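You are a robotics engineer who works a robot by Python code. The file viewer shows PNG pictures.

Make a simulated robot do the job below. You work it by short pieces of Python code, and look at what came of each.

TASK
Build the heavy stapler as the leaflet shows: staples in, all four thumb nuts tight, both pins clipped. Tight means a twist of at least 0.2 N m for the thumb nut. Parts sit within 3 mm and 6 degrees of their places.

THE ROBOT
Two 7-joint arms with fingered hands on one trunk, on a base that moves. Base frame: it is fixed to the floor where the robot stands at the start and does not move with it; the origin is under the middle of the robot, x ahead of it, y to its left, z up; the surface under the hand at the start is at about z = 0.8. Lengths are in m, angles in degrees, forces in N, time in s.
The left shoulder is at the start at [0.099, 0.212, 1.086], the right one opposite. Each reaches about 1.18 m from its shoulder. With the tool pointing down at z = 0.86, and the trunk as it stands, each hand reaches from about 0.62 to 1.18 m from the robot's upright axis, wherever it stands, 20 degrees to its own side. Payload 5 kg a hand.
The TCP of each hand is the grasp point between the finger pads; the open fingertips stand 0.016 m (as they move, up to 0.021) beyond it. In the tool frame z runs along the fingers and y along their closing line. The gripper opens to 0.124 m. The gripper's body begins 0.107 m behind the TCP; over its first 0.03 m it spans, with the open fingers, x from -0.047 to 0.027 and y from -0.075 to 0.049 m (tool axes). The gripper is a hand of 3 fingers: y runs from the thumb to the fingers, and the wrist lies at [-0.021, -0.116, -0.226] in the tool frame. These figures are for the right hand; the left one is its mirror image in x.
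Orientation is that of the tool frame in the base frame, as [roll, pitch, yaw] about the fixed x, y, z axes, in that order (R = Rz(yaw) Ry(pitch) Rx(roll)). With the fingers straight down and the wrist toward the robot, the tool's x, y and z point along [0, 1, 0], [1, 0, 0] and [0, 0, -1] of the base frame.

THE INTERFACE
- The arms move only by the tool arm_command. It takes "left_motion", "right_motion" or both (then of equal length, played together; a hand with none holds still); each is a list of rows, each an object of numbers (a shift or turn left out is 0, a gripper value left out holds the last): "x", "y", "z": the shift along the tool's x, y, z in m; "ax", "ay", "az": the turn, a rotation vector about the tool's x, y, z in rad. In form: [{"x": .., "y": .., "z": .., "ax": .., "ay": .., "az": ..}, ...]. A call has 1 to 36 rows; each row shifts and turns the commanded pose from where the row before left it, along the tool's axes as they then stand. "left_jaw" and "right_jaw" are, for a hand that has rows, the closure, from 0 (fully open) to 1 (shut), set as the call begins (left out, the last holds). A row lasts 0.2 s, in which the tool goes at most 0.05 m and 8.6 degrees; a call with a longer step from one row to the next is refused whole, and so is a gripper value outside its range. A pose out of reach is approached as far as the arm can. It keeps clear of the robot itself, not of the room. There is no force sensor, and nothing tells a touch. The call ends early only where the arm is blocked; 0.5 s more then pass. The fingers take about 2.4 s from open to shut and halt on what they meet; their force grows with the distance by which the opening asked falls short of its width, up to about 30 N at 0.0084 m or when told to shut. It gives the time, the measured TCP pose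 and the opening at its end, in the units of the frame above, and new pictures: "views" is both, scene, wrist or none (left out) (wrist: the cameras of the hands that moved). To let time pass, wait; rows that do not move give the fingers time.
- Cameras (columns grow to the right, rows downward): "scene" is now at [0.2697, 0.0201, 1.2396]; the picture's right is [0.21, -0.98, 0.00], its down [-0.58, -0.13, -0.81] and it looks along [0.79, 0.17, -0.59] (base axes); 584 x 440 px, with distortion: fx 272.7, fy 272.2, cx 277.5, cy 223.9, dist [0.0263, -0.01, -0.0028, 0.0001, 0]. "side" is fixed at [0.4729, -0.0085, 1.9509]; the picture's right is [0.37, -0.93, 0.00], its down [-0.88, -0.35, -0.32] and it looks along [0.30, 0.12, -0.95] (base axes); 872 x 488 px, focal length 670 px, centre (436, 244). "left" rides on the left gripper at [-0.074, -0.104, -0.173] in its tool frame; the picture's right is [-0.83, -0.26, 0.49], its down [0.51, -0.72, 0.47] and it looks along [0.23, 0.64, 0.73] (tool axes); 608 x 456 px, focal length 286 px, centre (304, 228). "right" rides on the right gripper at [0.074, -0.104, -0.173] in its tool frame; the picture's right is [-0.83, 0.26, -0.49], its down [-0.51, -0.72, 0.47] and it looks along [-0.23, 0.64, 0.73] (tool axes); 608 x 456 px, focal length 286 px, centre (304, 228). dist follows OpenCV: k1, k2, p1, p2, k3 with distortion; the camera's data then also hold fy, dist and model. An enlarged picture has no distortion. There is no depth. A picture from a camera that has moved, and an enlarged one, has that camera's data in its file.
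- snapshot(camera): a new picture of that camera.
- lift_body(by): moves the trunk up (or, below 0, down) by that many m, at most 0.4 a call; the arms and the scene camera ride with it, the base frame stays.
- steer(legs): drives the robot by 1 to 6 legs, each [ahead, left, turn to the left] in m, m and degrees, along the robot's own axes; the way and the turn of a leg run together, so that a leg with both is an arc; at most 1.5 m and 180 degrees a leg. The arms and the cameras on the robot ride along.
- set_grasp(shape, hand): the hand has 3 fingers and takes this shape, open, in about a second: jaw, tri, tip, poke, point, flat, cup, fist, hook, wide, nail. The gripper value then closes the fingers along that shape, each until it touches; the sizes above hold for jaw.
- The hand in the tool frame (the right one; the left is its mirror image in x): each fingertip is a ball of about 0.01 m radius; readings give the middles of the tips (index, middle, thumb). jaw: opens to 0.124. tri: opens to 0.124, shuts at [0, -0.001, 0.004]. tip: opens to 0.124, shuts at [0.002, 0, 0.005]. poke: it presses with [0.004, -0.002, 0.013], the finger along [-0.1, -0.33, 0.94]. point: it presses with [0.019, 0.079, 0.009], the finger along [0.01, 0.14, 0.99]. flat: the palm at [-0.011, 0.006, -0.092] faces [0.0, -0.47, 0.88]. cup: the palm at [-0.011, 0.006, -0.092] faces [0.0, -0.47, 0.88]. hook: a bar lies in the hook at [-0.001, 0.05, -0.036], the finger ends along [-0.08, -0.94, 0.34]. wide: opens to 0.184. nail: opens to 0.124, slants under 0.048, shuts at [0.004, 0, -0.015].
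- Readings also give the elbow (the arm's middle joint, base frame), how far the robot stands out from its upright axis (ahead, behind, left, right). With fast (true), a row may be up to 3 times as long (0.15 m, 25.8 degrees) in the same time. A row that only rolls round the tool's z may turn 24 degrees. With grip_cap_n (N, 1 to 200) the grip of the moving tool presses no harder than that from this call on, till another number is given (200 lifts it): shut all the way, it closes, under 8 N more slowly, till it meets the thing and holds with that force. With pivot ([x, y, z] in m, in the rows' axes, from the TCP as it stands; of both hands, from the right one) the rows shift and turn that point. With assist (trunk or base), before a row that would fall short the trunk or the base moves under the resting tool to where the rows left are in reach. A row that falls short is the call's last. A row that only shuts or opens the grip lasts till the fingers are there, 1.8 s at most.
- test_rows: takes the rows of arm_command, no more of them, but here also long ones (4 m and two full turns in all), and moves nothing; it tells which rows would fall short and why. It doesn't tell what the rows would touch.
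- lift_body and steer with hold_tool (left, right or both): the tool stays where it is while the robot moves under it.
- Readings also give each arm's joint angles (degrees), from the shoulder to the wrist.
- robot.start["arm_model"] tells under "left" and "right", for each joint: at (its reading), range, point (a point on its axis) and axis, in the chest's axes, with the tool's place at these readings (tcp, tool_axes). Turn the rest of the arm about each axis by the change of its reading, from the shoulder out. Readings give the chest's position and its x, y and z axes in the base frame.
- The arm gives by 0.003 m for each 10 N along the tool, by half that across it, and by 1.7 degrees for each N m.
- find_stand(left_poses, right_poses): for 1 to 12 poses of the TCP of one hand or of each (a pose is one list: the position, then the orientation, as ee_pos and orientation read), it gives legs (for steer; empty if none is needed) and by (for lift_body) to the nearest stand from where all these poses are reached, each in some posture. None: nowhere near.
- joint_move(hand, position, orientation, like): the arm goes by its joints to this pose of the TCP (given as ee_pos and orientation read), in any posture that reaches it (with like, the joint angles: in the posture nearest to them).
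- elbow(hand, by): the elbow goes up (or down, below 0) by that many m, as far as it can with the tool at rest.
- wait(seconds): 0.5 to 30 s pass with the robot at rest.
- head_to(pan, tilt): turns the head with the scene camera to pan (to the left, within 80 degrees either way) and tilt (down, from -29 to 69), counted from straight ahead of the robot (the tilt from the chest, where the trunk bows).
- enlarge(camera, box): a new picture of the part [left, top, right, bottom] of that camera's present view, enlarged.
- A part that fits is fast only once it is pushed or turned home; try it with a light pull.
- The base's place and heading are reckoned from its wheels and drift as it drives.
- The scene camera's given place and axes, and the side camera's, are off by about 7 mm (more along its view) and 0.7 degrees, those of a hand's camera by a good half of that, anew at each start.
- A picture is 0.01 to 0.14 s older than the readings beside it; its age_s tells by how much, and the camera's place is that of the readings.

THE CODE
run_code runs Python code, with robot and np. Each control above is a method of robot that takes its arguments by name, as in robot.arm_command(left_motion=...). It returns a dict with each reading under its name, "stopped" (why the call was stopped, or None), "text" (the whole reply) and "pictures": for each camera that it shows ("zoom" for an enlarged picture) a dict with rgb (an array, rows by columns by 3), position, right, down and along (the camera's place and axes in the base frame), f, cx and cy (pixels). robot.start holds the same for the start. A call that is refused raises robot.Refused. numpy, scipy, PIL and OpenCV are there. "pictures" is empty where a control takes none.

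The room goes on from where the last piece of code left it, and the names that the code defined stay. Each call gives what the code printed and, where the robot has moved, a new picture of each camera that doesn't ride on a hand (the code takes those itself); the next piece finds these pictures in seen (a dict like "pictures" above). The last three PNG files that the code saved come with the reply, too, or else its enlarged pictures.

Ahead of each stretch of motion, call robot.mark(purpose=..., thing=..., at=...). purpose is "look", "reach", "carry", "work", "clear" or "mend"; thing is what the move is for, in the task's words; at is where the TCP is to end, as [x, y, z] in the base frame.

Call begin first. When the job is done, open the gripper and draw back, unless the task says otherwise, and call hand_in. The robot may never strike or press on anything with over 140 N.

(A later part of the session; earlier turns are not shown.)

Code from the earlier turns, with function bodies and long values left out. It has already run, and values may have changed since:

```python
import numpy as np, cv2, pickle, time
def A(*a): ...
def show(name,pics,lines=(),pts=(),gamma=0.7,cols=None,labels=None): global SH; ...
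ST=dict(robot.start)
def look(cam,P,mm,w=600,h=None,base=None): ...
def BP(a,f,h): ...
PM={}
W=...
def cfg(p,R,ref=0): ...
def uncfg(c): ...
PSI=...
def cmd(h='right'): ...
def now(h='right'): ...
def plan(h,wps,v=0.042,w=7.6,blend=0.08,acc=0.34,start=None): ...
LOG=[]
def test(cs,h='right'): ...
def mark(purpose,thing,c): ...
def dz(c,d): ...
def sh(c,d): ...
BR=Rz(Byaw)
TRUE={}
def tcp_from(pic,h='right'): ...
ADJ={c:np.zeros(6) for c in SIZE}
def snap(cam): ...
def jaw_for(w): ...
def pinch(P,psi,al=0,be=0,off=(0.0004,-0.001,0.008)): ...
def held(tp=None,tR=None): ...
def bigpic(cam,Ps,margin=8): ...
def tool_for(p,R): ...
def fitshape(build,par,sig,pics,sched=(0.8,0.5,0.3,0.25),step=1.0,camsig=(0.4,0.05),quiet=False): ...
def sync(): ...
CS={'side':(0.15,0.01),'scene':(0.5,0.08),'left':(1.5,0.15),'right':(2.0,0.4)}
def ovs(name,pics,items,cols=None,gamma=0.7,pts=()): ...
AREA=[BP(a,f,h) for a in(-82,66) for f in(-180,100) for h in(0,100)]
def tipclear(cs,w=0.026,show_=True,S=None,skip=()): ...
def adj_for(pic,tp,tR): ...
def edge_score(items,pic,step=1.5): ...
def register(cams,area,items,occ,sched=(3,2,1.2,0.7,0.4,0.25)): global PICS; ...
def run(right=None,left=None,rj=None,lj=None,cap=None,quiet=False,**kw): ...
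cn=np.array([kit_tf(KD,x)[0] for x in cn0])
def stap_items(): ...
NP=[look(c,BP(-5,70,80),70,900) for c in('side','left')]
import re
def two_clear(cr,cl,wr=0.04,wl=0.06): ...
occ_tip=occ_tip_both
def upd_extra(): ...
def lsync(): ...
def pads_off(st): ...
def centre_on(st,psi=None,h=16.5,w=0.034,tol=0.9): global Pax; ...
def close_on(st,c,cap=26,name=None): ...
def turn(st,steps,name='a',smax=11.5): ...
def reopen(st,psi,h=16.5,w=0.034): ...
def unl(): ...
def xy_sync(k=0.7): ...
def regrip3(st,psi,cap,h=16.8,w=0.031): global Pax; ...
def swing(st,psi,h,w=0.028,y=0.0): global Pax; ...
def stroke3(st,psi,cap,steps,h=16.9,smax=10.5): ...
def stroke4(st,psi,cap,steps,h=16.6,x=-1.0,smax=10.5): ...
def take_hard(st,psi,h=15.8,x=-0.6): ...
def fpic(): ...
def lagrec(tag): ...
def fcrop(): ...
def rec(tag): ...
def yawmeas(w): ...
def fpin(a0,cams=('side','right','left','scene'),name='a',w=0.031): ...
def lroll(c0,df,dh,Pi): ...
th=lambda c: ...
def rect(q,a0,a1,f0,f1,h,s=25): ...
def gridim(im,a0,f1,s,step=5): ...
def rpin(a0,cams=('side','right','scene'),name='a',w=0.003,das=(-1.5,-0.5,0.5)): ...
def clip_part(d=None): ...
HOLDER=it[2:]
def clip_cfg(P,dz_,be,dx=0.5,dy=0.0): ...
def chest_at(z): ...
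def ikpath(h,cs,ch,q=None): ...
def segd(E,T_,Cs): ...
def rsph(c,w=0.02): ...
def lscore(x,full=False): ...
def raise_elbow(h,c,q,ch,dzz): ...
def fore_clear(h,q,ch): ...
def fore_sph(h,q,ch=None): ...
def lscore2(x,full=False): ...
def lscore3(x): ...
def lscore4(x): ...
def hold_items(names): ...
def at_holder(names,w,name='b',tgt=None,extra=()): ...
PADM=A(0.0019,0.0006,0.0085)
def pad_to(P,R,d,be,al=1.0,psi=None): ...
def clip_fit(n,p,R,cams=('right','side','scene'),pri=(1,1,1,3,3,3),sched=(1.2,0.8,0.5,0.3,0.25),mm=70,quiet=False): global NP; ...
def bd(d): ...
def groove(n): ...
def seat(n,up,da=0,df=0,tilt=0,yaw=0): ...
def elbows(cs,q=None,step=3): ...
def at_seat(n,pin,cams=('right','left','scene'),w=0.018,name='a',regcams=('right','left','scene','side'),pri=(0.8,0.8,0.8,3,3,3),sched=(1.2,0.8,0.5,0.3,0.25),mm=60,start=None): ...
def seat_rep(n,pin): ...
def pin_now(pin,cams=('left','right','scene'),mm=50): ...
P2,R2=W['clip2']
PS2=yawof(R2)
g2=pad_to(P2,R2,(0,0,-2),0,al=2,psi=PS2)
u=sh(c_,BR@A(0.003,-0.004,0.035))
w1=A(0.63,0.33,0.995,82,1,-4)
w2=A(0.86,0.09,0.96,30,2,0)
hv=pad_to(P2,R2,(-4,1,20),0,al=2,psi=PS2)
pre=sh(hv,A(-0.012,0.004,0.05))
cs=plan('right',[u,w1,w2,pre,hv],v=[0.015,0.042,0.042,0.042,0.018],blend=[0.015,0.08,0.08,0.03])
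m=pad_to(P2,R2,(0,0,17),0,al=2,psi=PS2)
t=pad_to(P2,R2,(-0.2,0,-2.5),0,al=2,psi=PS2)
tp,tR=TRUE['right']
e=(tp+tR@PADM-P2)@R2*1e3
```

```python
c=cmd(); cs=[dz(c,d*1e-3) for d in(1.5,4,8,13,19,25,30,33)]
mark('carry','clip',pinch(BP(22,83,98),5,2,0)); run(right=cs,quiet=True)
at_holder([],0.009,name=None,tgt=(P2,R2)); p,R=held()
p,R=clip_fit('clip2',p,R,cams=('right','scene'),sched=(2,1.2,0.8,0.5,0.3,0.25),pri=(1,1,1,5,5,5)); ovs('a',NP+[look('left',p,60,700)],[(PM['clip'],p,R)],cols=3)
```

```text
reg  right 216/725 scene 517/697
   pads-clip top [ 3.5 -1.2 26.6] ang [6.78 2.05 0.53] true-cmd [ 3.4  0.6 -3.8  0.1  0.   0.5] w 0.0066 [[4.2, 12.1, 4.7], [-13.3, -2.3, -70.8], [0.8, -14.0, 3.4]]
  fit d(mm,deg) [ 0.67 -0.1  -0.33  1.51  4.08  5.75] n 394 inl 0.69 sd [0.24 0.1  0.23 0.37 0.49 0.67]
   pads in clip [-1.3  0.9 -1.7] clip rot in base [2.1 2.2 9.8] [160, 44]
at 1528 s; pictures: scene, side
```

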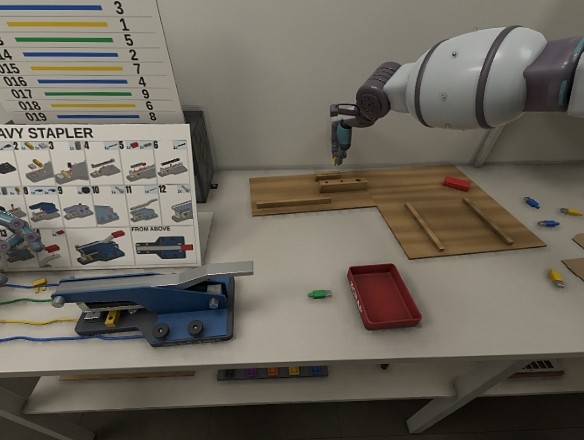

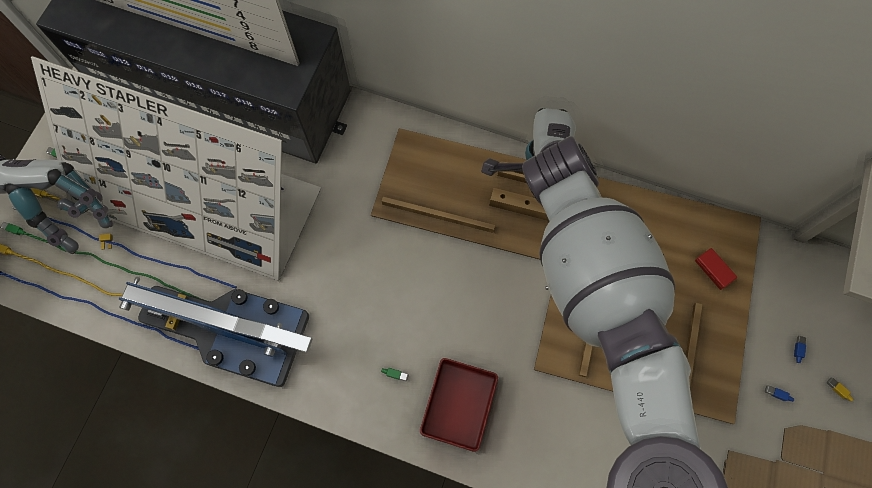

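View /workdir/runs/start0/a.png

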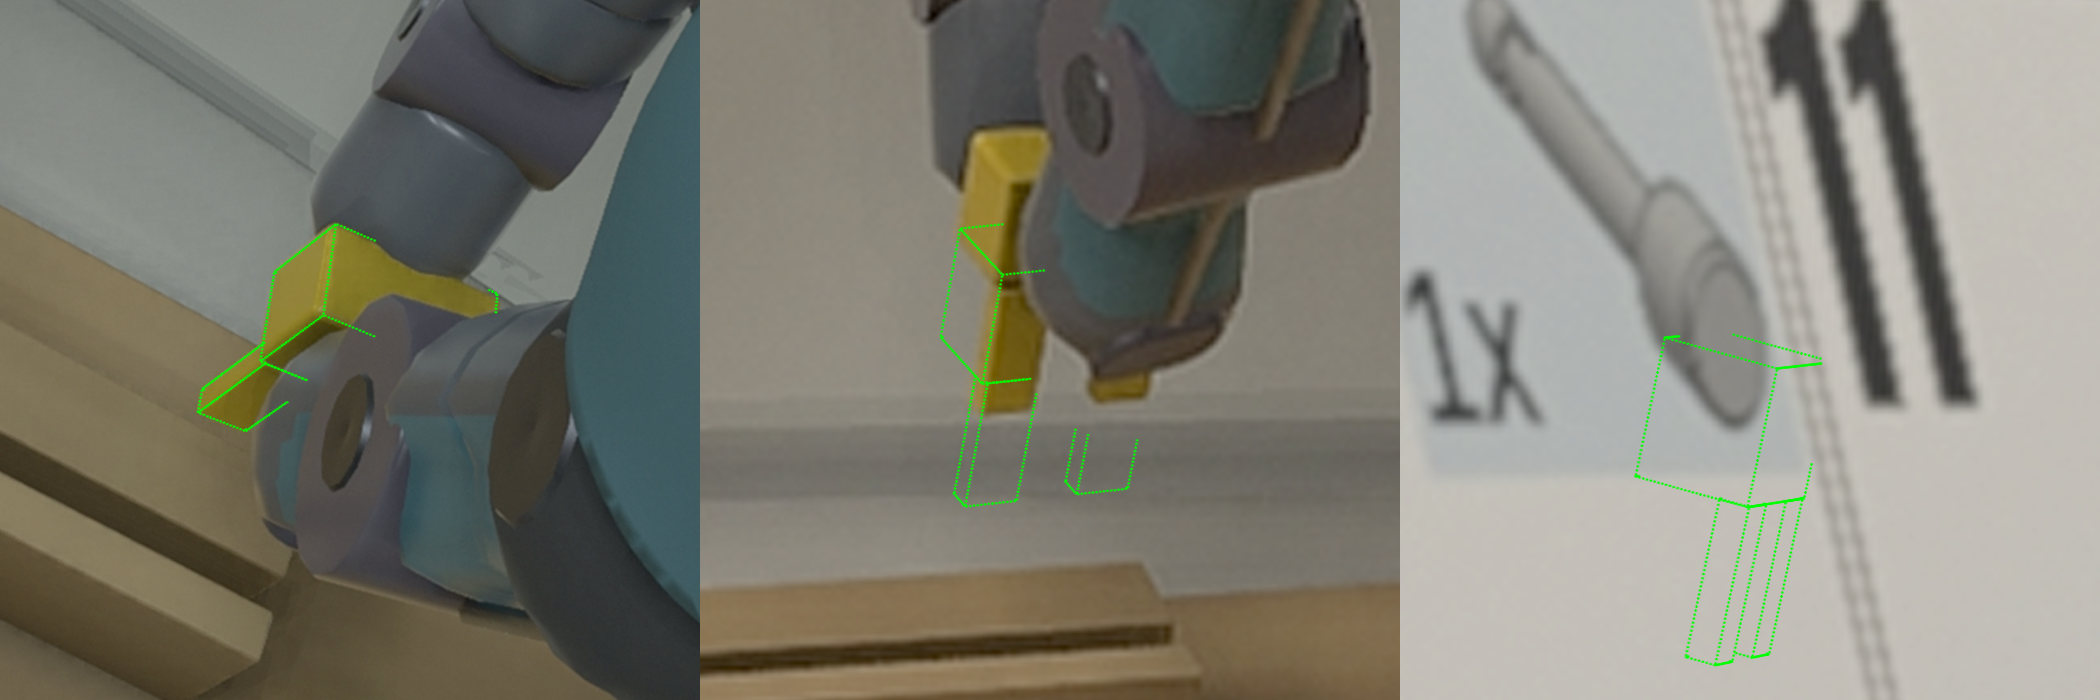

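```python
print(np.round((now()-cmd())*A(1e3,1e3,1e3,1,1,1),1)); 
def reg_right(area,its,w,starts=((0,0,0),(0,0,5),(0,0,-5),(4,0,0),(-4,0,0),(0,4,0),(0,-4,0))):
    b=snap('right'); tp,tR=uncfg(cmd()); TRUE['right']=(tp,tR); occ_tip(w); ADJ['right']=adj_for(b,tp,tR); q=bigpic('right',area); best=None
    for s in starts:
        q.adj=adj_for(b,tp+A(*s)*1e-3,tR); TRUE['right']=(tp+A(*s)*1e-3,tR); occ_tip(w)
        try: o,ad=fitshape(lambda d:its,{},{},[q],sched=(3,2,1.2,0.7,0.4,0.25),step=1.0,camsig=[CS['right']],quiet=True)
        except Exception: continue
        q.adj=ad[0]; sc=edge_score(its,q)
        if best is None or sc[0]>best[0][0]: best=(sc,ad[0])
    q.adj=best[1]; ADJ['right']=best[1].copy(); TRUE['right']=tcp_from(q); occ_tip(w); print('   right',best[0],'true-cmd',np.round((cfg(*TRUE['right'],cmd()[3])-cmd())*A(1e3,1e3,1e3,1,1,1),1))
reg_right(cn,list(HOLDER),0.009)
p,R=held(); p,R=clip_fit('clip2',p,R,cams=('right','scene'),sched=(1.5,1.0,0.8,0.5,0.3,0.25),pri=(1,1,1,5,5,5)); ovs('b',NP,[(PM['clip'],p,R)]+list(HOLDER),cols=2)
print(tipclear([cfg(*TRUE['right'],5)],0.009,show_=False)['wall'])
```

```text
[ 0.2 -0.5  3.8  0.1  0.3  0.4]
   right (np.float32(621.18), np.int64(732)) true-cmd [1.8 1.  7.2 0.1 0.4 0.1]
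  fit d(mm,deg) [-0.3   0.17  0.77 -0.24  0.64 -0.34] n 584 inl 0.71 sd [0.2  0.08 0.15 0.26 0.52 0.5 ]
   pads in clip [-1.   0.6 -2.4] clip rot in base [1.6 2.6 9.4] [168, 181]
(11.2, 'mi mcp', 0)
at 1528 s; pictures: b.png
```

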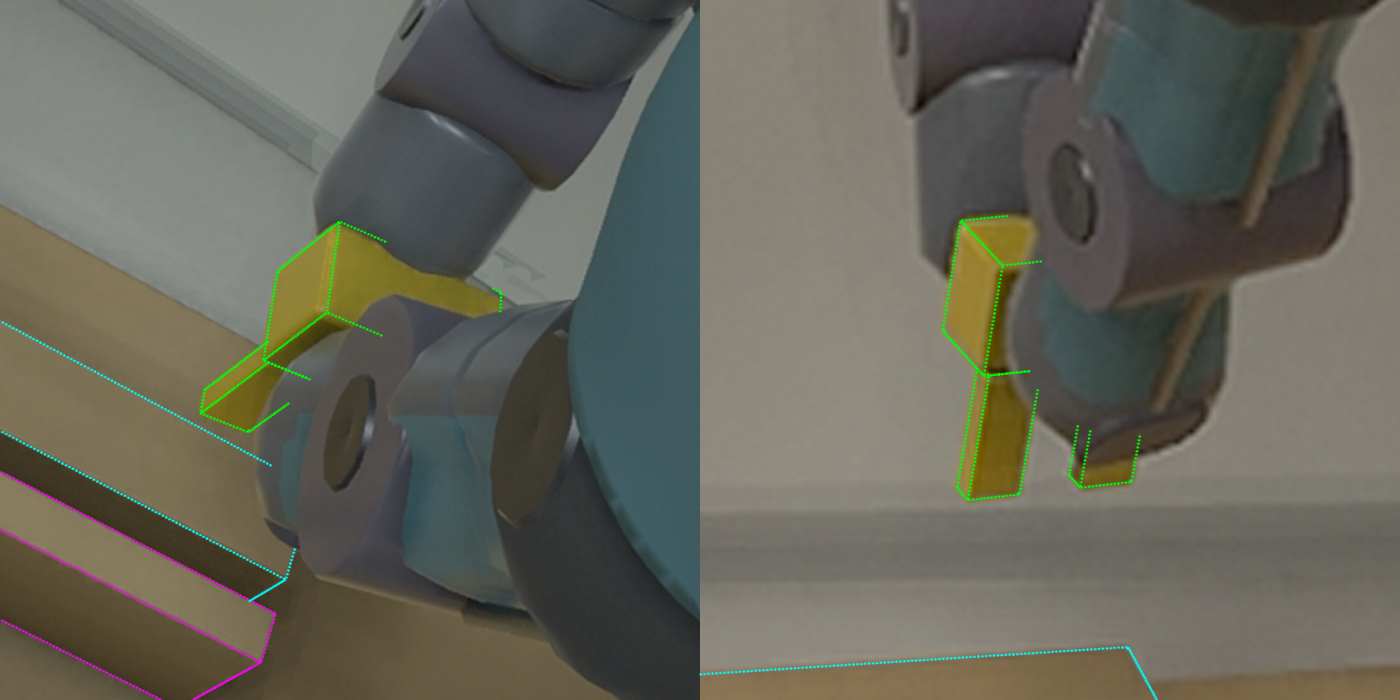

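```python
sync(); PSI['right']=6; hv=tool_for(*seat('pin1',30,da=1.5)); print(hv)
w1=A(0.95,0.04,0.93,4,2,0); w2=A(0.68,0.25,0.985,0,1,-1); w3=sh(hv,BR@A(0.008,-0.10,0.03))
cs=plan('right',[w1,w2,w3,hv],v=[0.035,0.042,0.042,0.025],blend=[0.05,0.08,0.05])
qe=elbows(cs,step=6); bb=tipclear(cs,0.01,show_=False); print({k:v for k,v in bb.items() if v[0]<60},len(cs),two_clear(cs,[cmd('left')],0.02,0.056)); r=test(cs)
print(tipclear([tool_for(*seat('pin1',3))],0.01,show_=False))
assert 'every row' in r['text'] and bb['leaflet'][0]>25
mark('carry','clip',tool_for(*seat('pin1',0))); run(right=cs)
```

```text
[ 0.5689  0.5489  0.9457 -2.5799  5.0315 -1.3444]
0 [1.02 0.01 0.88] elb [ 0.53 -0.25  1.22] [ 139   33 -120   75   81  -41   45] {'table': 0.263, 'tray': 0.251, 'leaflet': 0.358, 'lever': 0.369}
6 [0.85 0.11 0.95] elb [ 0.49 -0.26  1.3 ] [ 152   35 -121  105   70  -56   76] {'table': 0.332, 'tray': 0.298, 'leaflet': 0.267, 'lever': 0.286}
12 [0.67 0.28 0.98] elb [ 0.51 -0.15  1.37] [ 158   20 -113  122   73  -72  105] {'table': 0.365, 'tray': 0.355, 'leaflet': 0.281, 'lever': 0.243}
18 [0.58 0.48 0.97] elb [0.52 0.08 1.38] [ 157   -6 -106  111   78  -82  121] {'table': 0.343, 'tray': 0.429, 'leaflet': 0.318, 'lever': 0.237}
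22 [0.57 0.55 0.95] elb [0.52 0.15 1.35] [ 155  -15 -106  103   78  -82  121] {'table': 0.322, 'tray': 0.448, 'leaflet': 0.314, 'lever': 0.22}
{'plates': (24.9, 'th tip', 22), 'pinholder': (45.6, 'th tip', 0), 'clips': (31.9, 'ix tip', 0), 'wall': (16.6, 'mi mcp', 0), 'pin1': (29.0, 'th tip', 22), 'lever': (28.5, 'th tip', 22), 'handle': (54.7, 'th tip', 15)} 23 (0.08, 'ix dip', 'ix dip', 22)
23 rows: every row is in reach
right fingertips at the last pose, as now bent (base frame): [[0.574, 0.551, 0.942], [0.552, 0.537, 1.017], [0.548, 0.549, 0.942]]
{'plates': (-2.1, 'th tip', 0), 'leaflet': (109.9, 'ix dip', 0), 'flange': (146.6, 'ix tip', 0), 'pinholder': (573.6, 'mi pip', 0), 'clips': (615.2, 'mi pip', 0), 'wall': (454.3, 'ix pip', 0), 'pin1': (2.0, 'th tip', 0), 'nutB': (205.7, 'th tip', 0), 'nutC': (155.1, 'th tip', 0), 'nutA': (199.1, 'ix tip', 0), 'nutD': (147.5, 'ix tip', 0), 'lever': (1.5, 'th tip', 0), 'handle': (167.8, 'mi pip', 0), 'pin2': (229.2, 'mi pip', 0), 'pin2h': (228.5, 'th tip', 0)}
right at [0.5659 0.5487 0.9426] [-2.4  4.9 -1.4] err mm/deg [-3.  -0.2 -3.1  0.2 -0.2 -0. ] w 0.0069 q [139 -13 -96 103  66 -98 116] elb [0.56 0.12 1.25] t 1533.0
at 1533 s; pictures: scene, side
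```

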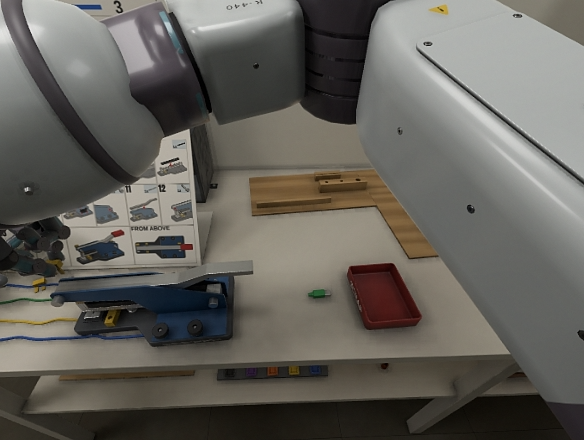

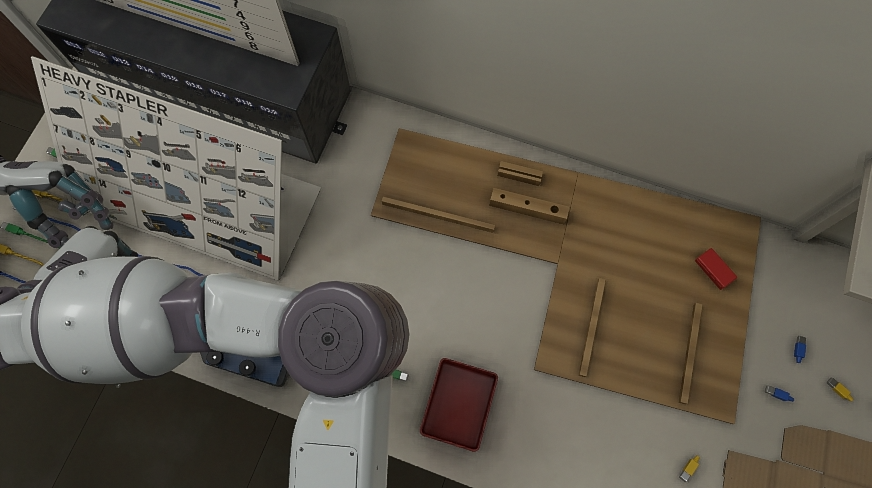

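```python
AF2=[BP(a,f,h) for a in(-45,45) for f in(-70,100) for h in(0,95)]
def at_seat2(n,pin,cams=('right','left','scene'),w=0.009,name='a',area=None,multi=False,pri=(0.8,0.8,0.8,3,3,3),sched=(1.2,0.8,0.5,0.3,0.25),mm=60,start=None,pinfit=True):
    its=stap_items()+[(PM['pin'],*W['pin1']),(PM['pin'],*W['pin2'])]; area=AREA if area is None else area
    register(('left','scene'),AREA,its,lambda:occ_tip(w))
    reg_right(area,its,w,starts=((0,0,0),(0,0,5),(0,0,-5),(4,0,0),(-4,0,0),(0,4,0),(0,-4,0)) if multi else ((0,0,0),tuple((now()-cmd())[:3]*1e3)))
    p,R=start or held(); p,R=clip_fit(n,p,R,cams=cams,pri=pri,sched=sched,mm=mm,quiet=True)
    if pinfit: pin_now(pin,cams=cams)
    seat_rep(n,pin); print('   w',ST['right_gripper_width'])
    if name:
        C_=BP(*groove(pin))*0.6+0.4*p; ovs(name,[look(c,C_,mm,640,760) for c in cams],[(PM['clip'],p,R),(PM['pin'],*W[pin])]+stap_items(),cols=len(cams))
    return p,R
p,R=at_seat2('clip2','pin1',multi=True,mm=70)
```

```text
reg  left 937/2143 scene 1560/2242
   right (np.float32(964.49146), np.int64(1794)) true-cmd [-5.   1.6 -0.1  0.3 -0.3  0.1]
   pads in clip [-1.2  0.4 -1.8] clip rot in base [-0.3  0.  -2.3] [163, 240, 189]
   groove [17.65 83.37 77.41] head [-28.05  83.01  77.43]
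   leg ends - groove [-3.26  2.37 25.21] | seat point [-3.26  2.39 29.34]
   w 0.0069
at 1533 s; pictures: a.png
```

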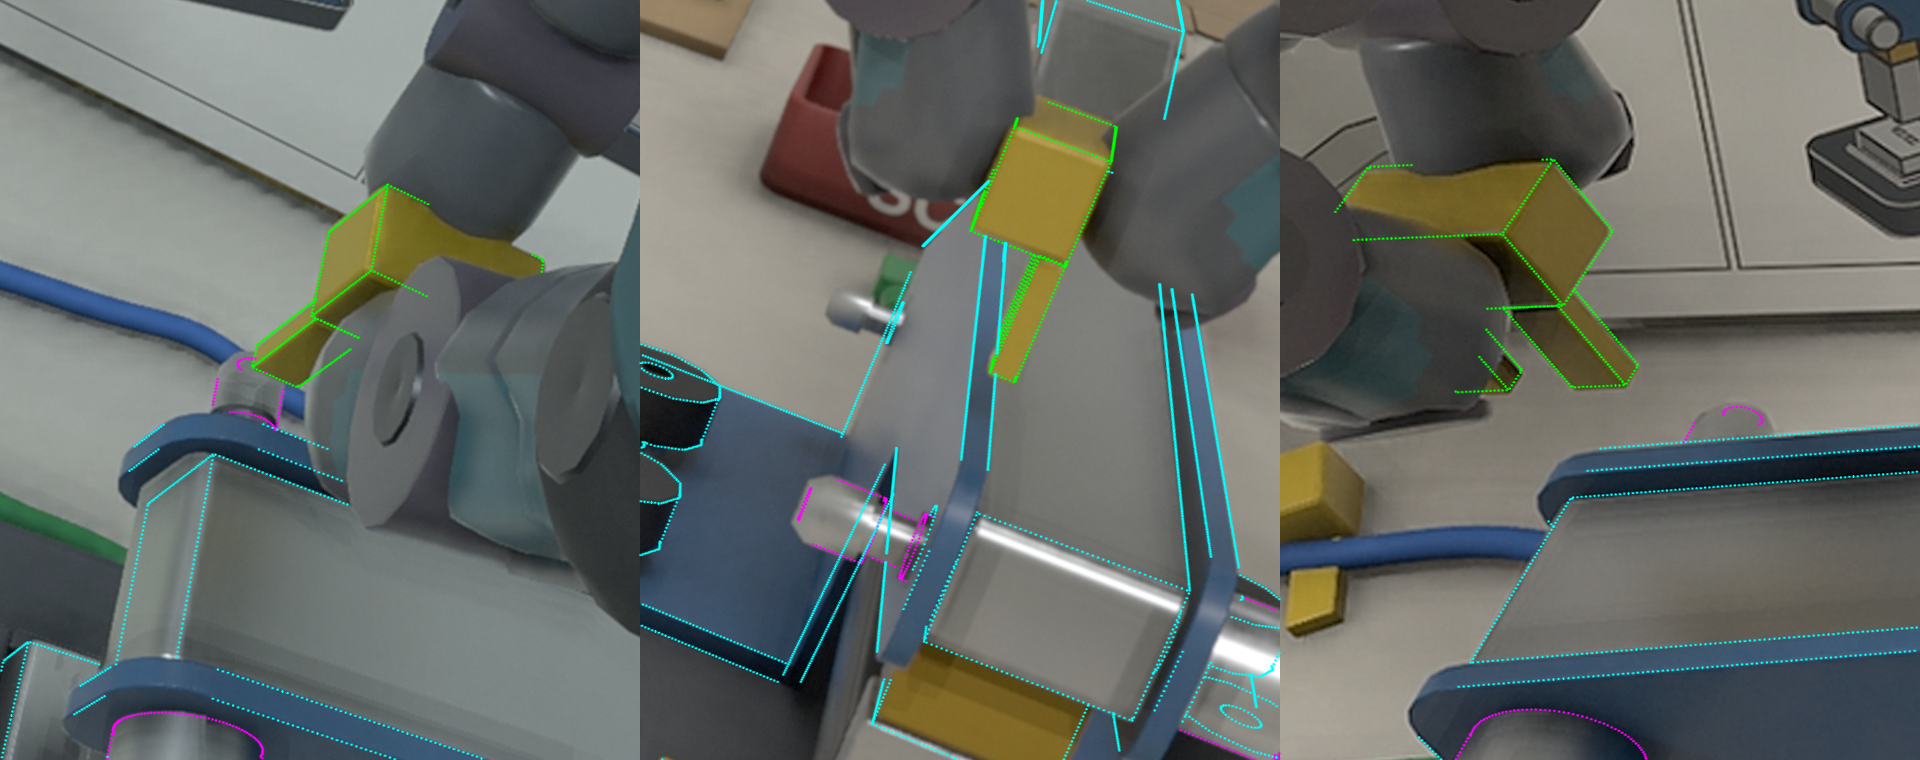

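```python
sync(); m=tool_for(*seat('pin1',22,da=0.8)); t=tool_for(*seat('pin1',12.0,da=0.7))
run(right=plan('right',[m,t],v=[0.006,0.004],blend=[0.003])+[t],quiet=True)
p,R=at_seat2('clip2','pin1',mm=55)
```

```text
reg  left 870/1928 scene 1545/2239
   right (np.float32(884.7523), np.int64(1738)) true-cmd [ 0.6  0.5 -0.2 -0.3  0.1  0.1]
   pads in clip [-1.9  0.5 -0.5] clip rot in base [ 0.8  0.4 -4.1] [155, 257, 143]
   groove [17.68 83.45 77.39] head [-28.02  82.96  77.39]
   leg ends - groove [1.84 0.72 6.39] | seat point [ 1.87  0.66 10.52]
   w 0.0036
at 1535 s; pictures: scene, side, a.png
```

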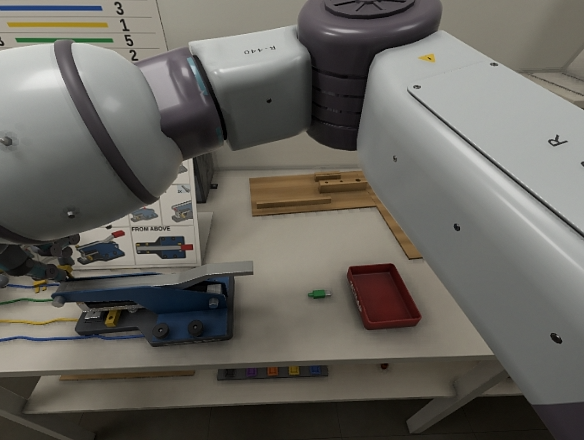

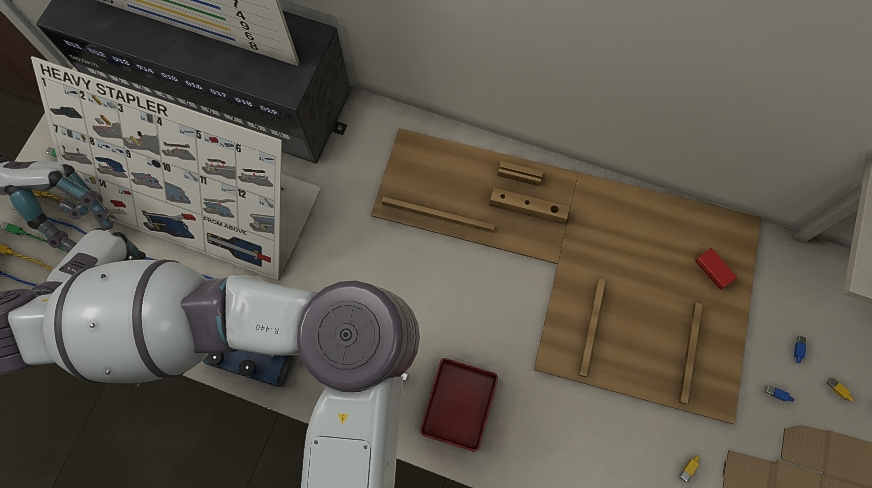

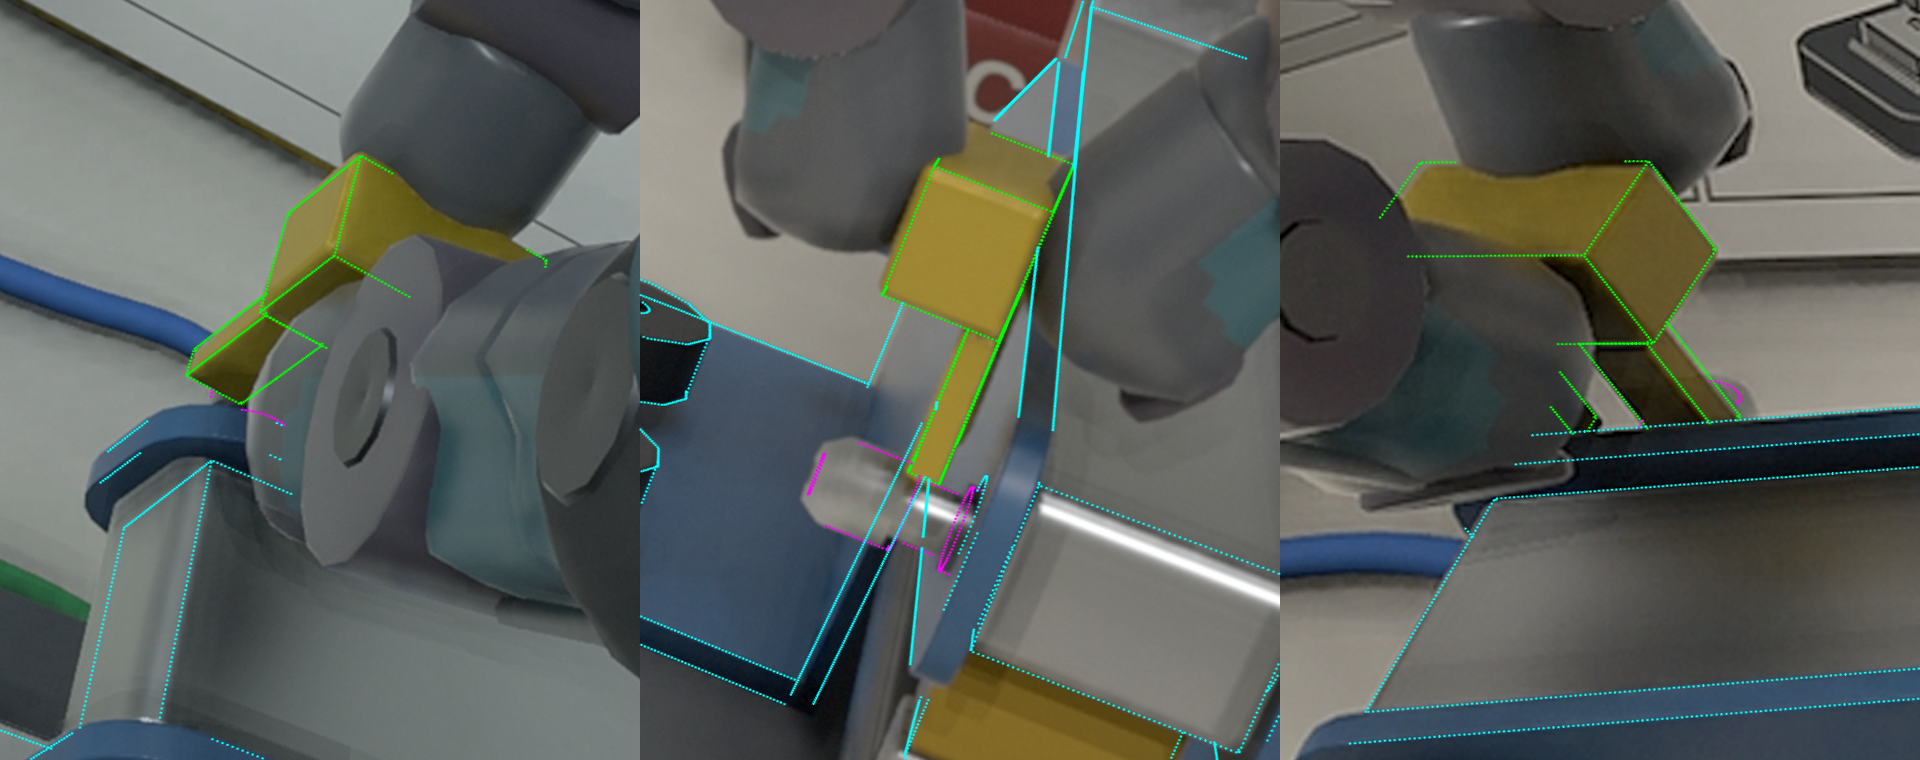

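```python
sync(); t=tool_for(*seat('pin1',8.6,da=0.4,df=-0.1,yaw=-1)); m=dz(t,0.0012)
run(right=[m,t,t],quiet=True)
p,R=at_seat2('clip2','pin1',mm=45)
```

```text
reg  left 862/1865 scene 1541/2232
   right (np.float32(932.43475), np.int64(1773)) true-cmd [-0.9 -0.6 -0.9 -0.2 -0.   0.1]
   pads in clip [-0.9  0.2 -1.2] clip rot in base [ 0.4 -1.5 -0.6] [140, 229, 177]
   groove [17.69 83.54 77.44] head [-28.01  82.99  77.38]
   leg ends - groove [-0.91 -0.23  4.19] | seat point [-1.01 -0.26  8.31]
   w 0.0042
at 1536 s; pictures: scene, side, a.png
```

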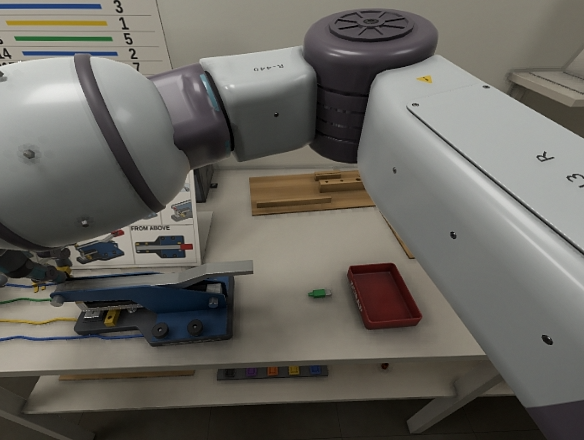

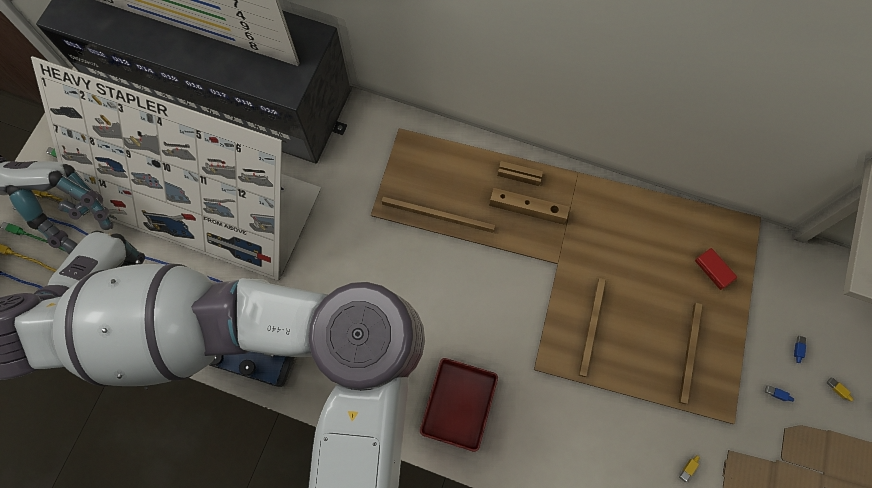

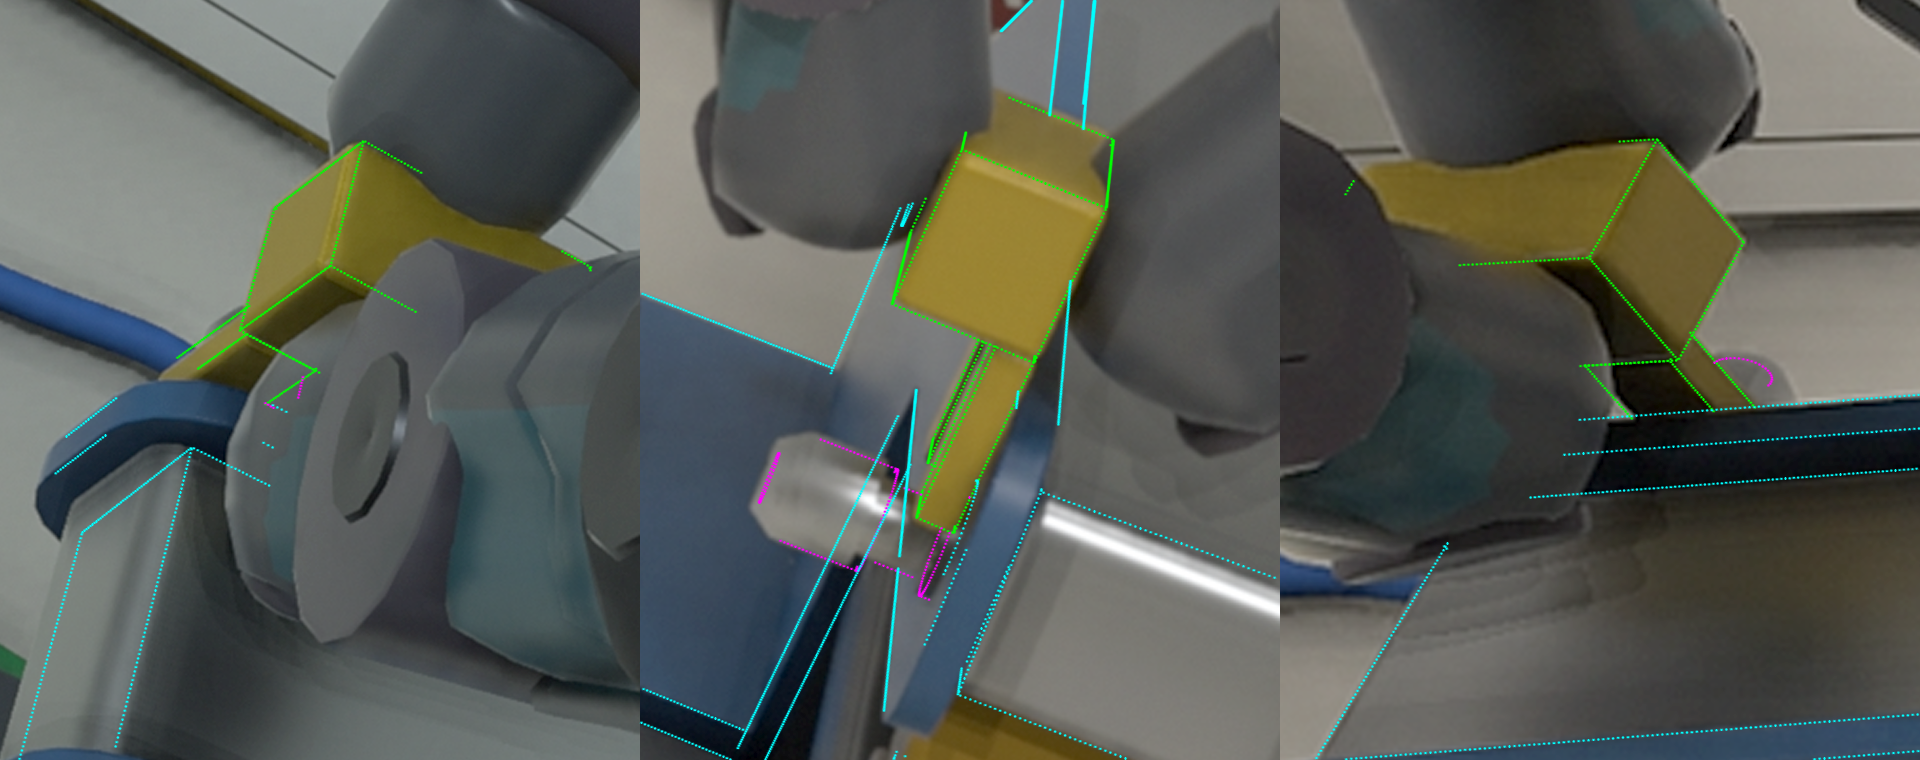

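```python
c=cmd(); t=sh(c,BR@A(0.0007,0.0001,-0.0008))
run(right=[t,t],quiet=True)
p,R=at_seat2('clip2','pin1',mm=45)
```

```text
reg  left 875/1857 scene 1532/2232
   right (np.float32(902.51465), np.int64(1777)) true-cmd [-0.7 -0.8 -1.1 -0.2 -0.   0.1]
   pads in clip [-0.9  0.2 -1. ] clip rot in base [ 1.1 -1.8  0.9] [144, 244, 182]
   groove [17.7  83.57 77.45] head [-28.    83.03  77.35]
   leg ends - groove [ 0.08 -0.1   2.99] | seat point [-0.06 -0.18  7.12]
   w 0.0042
at 1537 s; pictures: scene, side, a.png
```

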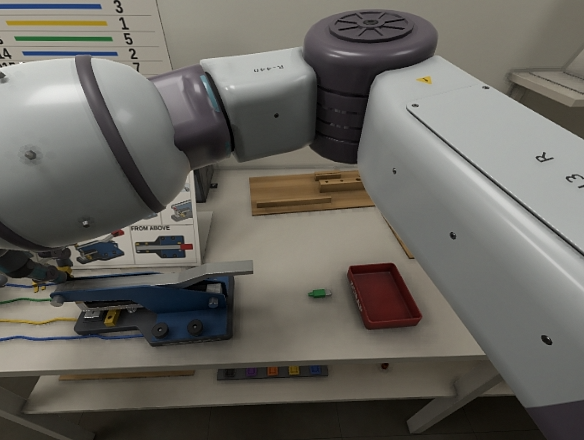

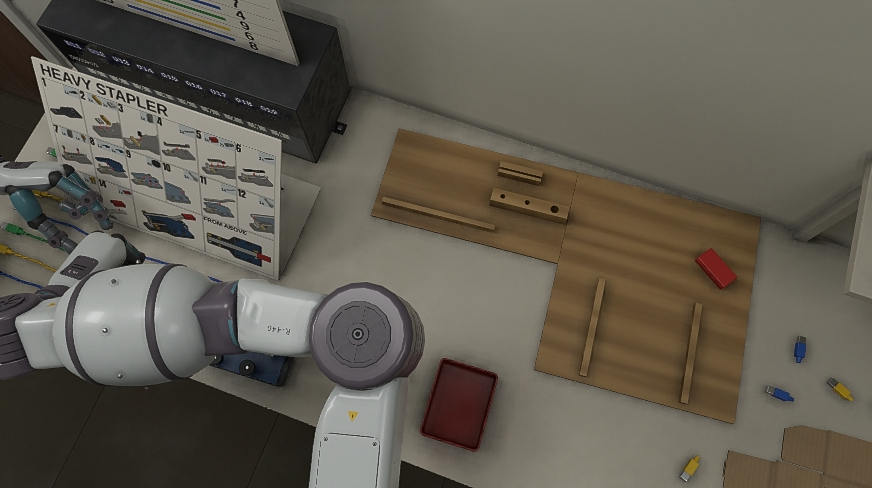

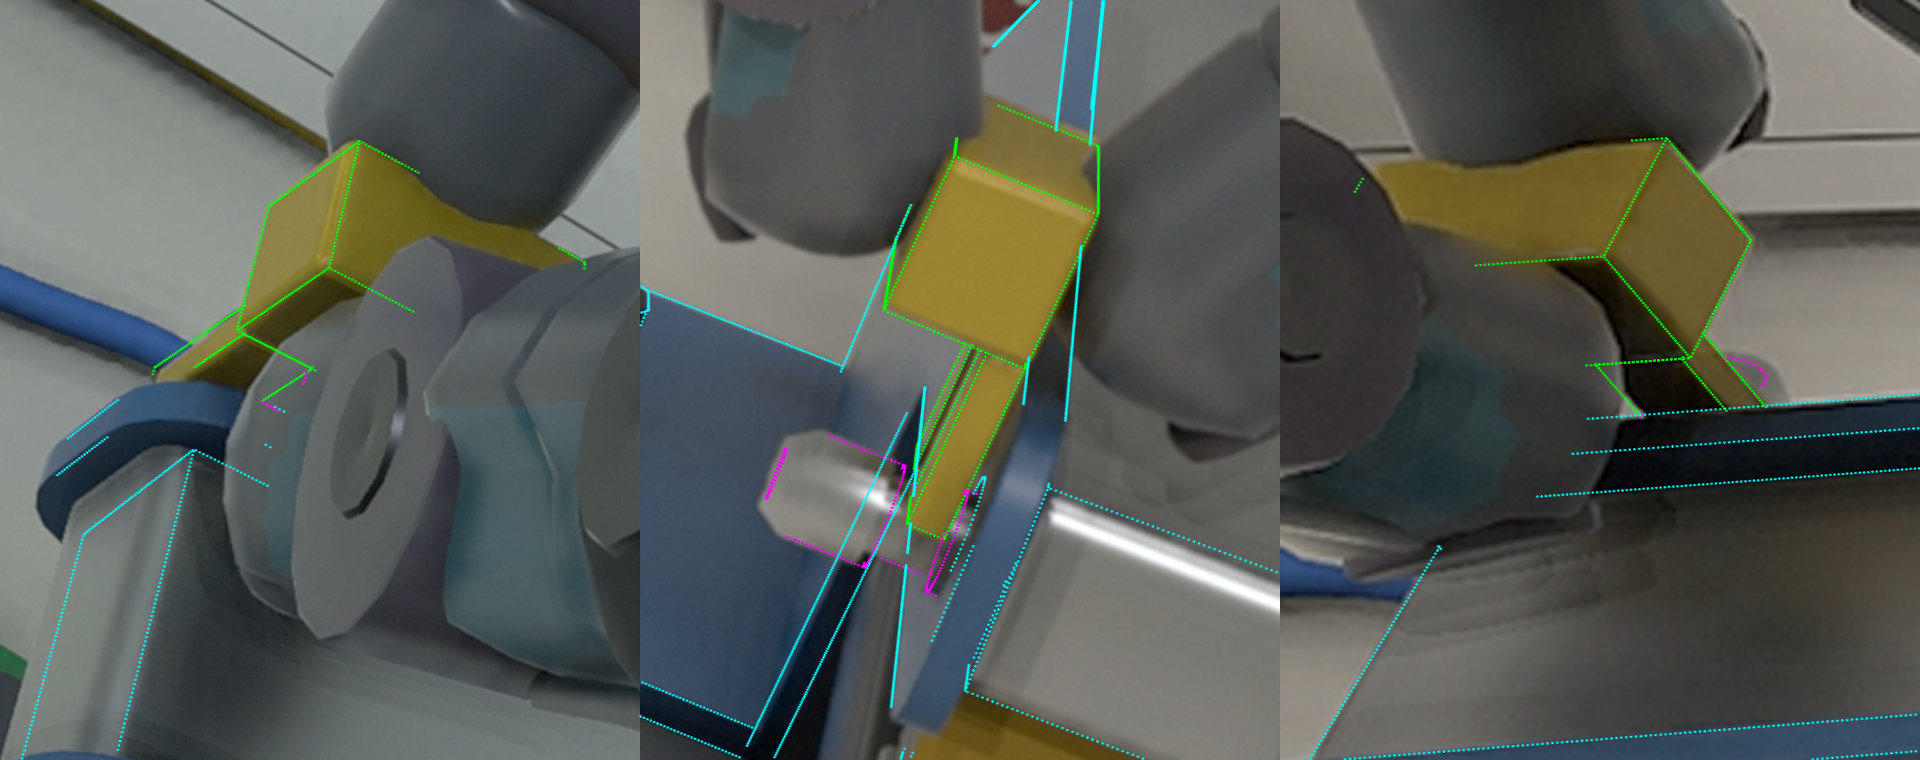

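```python
c=cmd(); t=sh(c,BR@A(0.0003,0,0)); mark('work','clip',dz(t,-0.007))
run(right=[dz(t,-d*1e-3) for d in(1.0,2.1,3.2)],quiet=True)
p,R=at_seat2('clip2','pin1',mm=45)
```

```text
reg  left 856/1795 scene 1540/2222
   right (np.float32(911.2966), np.int64(1751)) true-cmd [-0.6 -1.  -0.8 -0.2 -0.   0.1]
   pads in clip [-0.8 -0.2 -2.3] clip rot in base [ 0.7 -1.   4.7] [135, 161, 159]
   groove [17.7  83.55 77.5 ] head [-27.99  83.04  77.32]
   leg ends - groove [-0.01 -0.24  1.32] | seat point [-0.08 -0.29  5.45]
   w 0.0051
at 1537 s; pictures: scene, side, a.png
```

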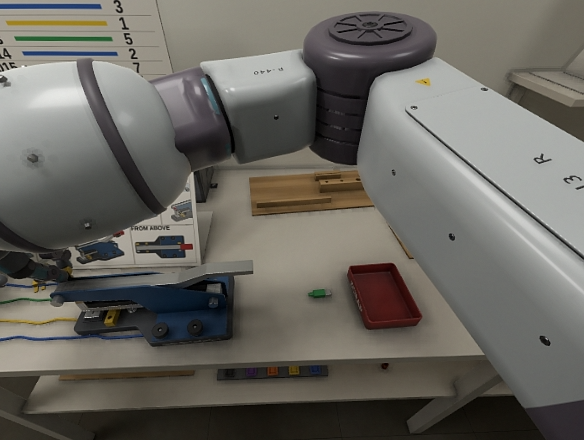

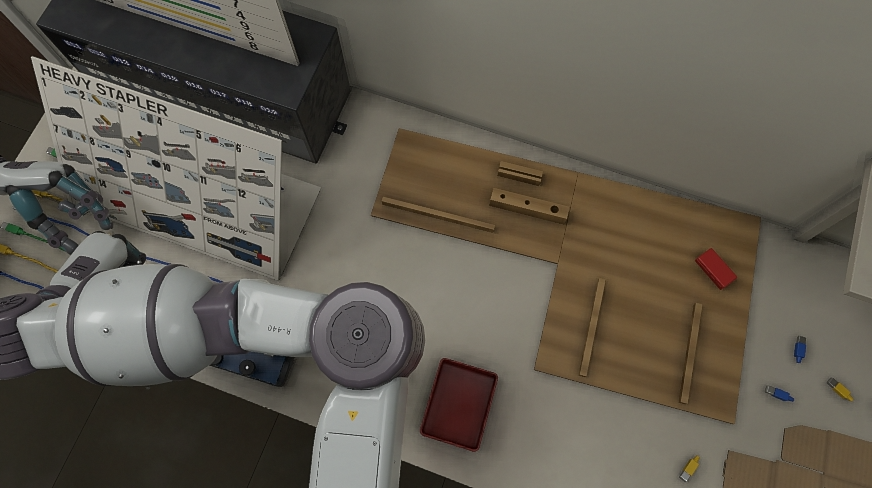

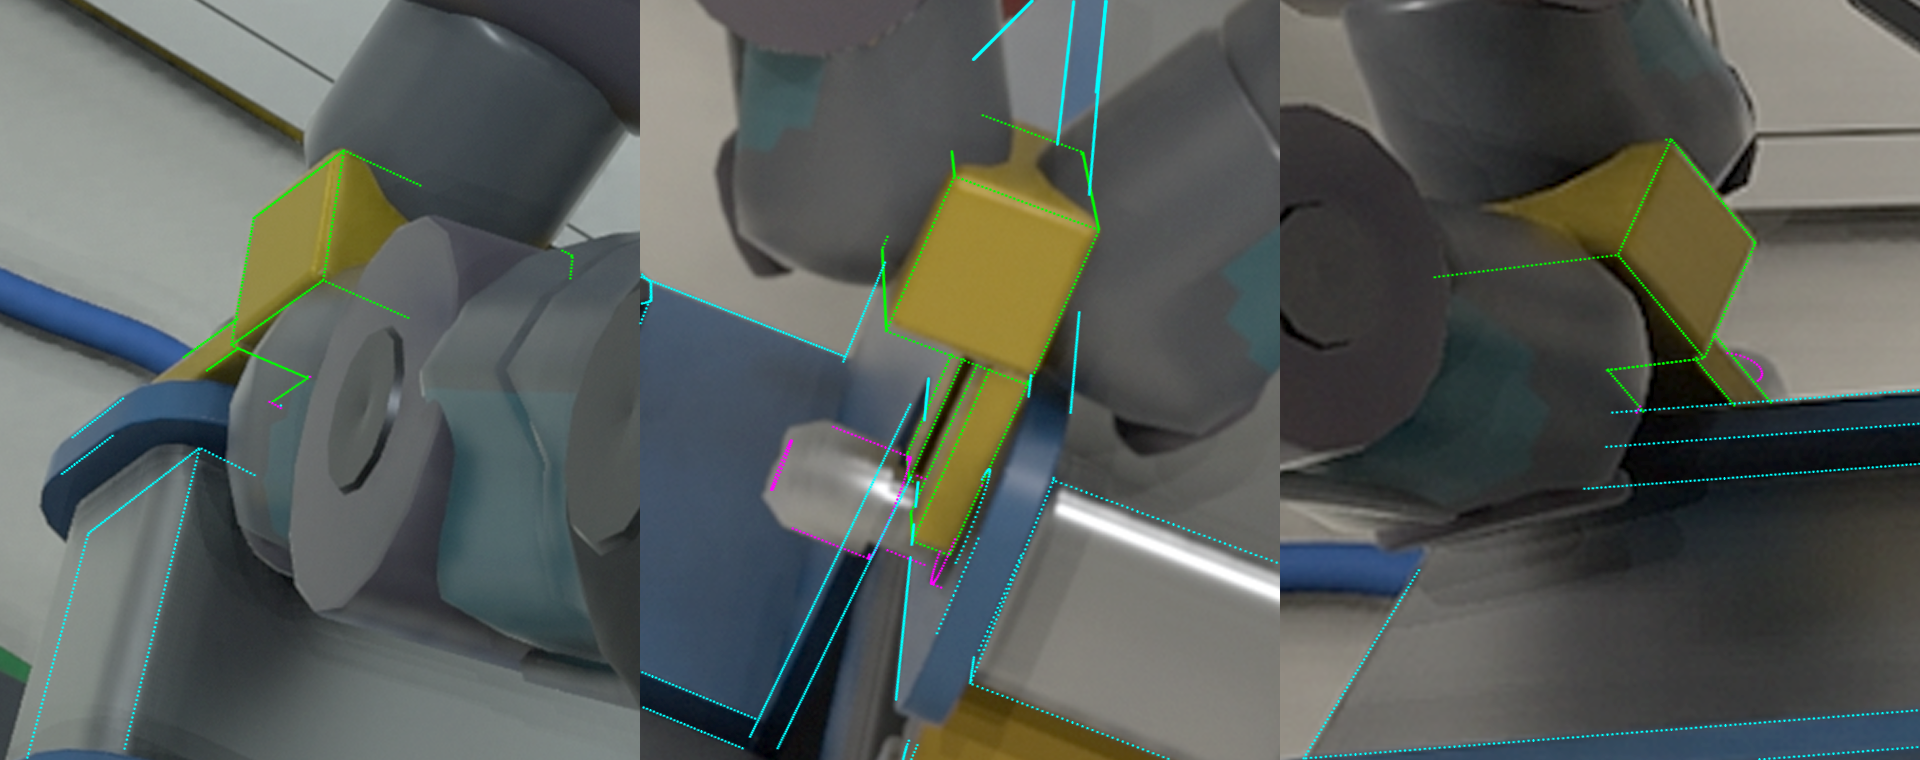

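```python
for t in LOG[-6:]:
    m=re.search(r'^t: (.*)\n[\s\S]*right_ee_pos: (.*)\nright_orientation: (.*)\nright_gripper_width: (.*)\n.*\nright_fingertips: (.*)',t)
    if m: print(m.groups())
r=robot.snapshot(camera='left'); print(r['text'][:1200])
show('b',[look('left',BP(20,83,92),50,900),look('right',BP(20,83,92),50,900)])
```

```text
('1527.9', '[1.02, 0.0078, 0.8766]', '[177.8, -0.6, 96.9]', '0.0066', '[[0.0042, 0.0121, 0.0047], [-0.0133, -0.0023, -0.0708], [0.0008, -0.014, 0.0034]]')
('1533.0', '[0.5611, 0.5489, 0.947]', '[175.3, 1.2, 87.6]', '0.0069', '[[0.0042, 0.0121, 0.0047], [-0.0133, -0.0023, -0.0708], [0.0008, -0.0132, 0.003]]')
('1534.6', '[0.5655, 0.5473, 0.9292]', '[175.4, 0.8, 89.6]', '0.0036', '[[0.0029, 0.0137, 0.006], [-0.0132, -0.0021, -0.0706], [0.0021, -0.0127, 0.0036]]')
('1536.1', '[0.5629, 0.5458, 0.9275]', '[174.8, 1.2, 92.8]', '0.0042', '[[0.0047, 0.0123, 0.0055], [-0.0132, -0.0021, -0.0706], [0.0005, -0.0136, 0.0038]]')
('1536.6', '[0.5653, 0.5458, 0.9255]', '[174.8, 1.3, 92.7]', '0.0042', '[[0.0047, 0.0123, 0.0055], [-0.0132, -0.0021, -0.0706], [0.0005, -0.0136, 0.0038]]')
('1537.4', '[0.5642, 0.5459, 0.924]', '[174.8, 1.2, 92.7]', '0.0051', '[[0.004, 0.0093, 0.0036], [-0.0132, -0.0021, -0.0706], [0.0028, -0.0105, 0.0026]]')
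taken
at 1537 s; pictures: b.png
```

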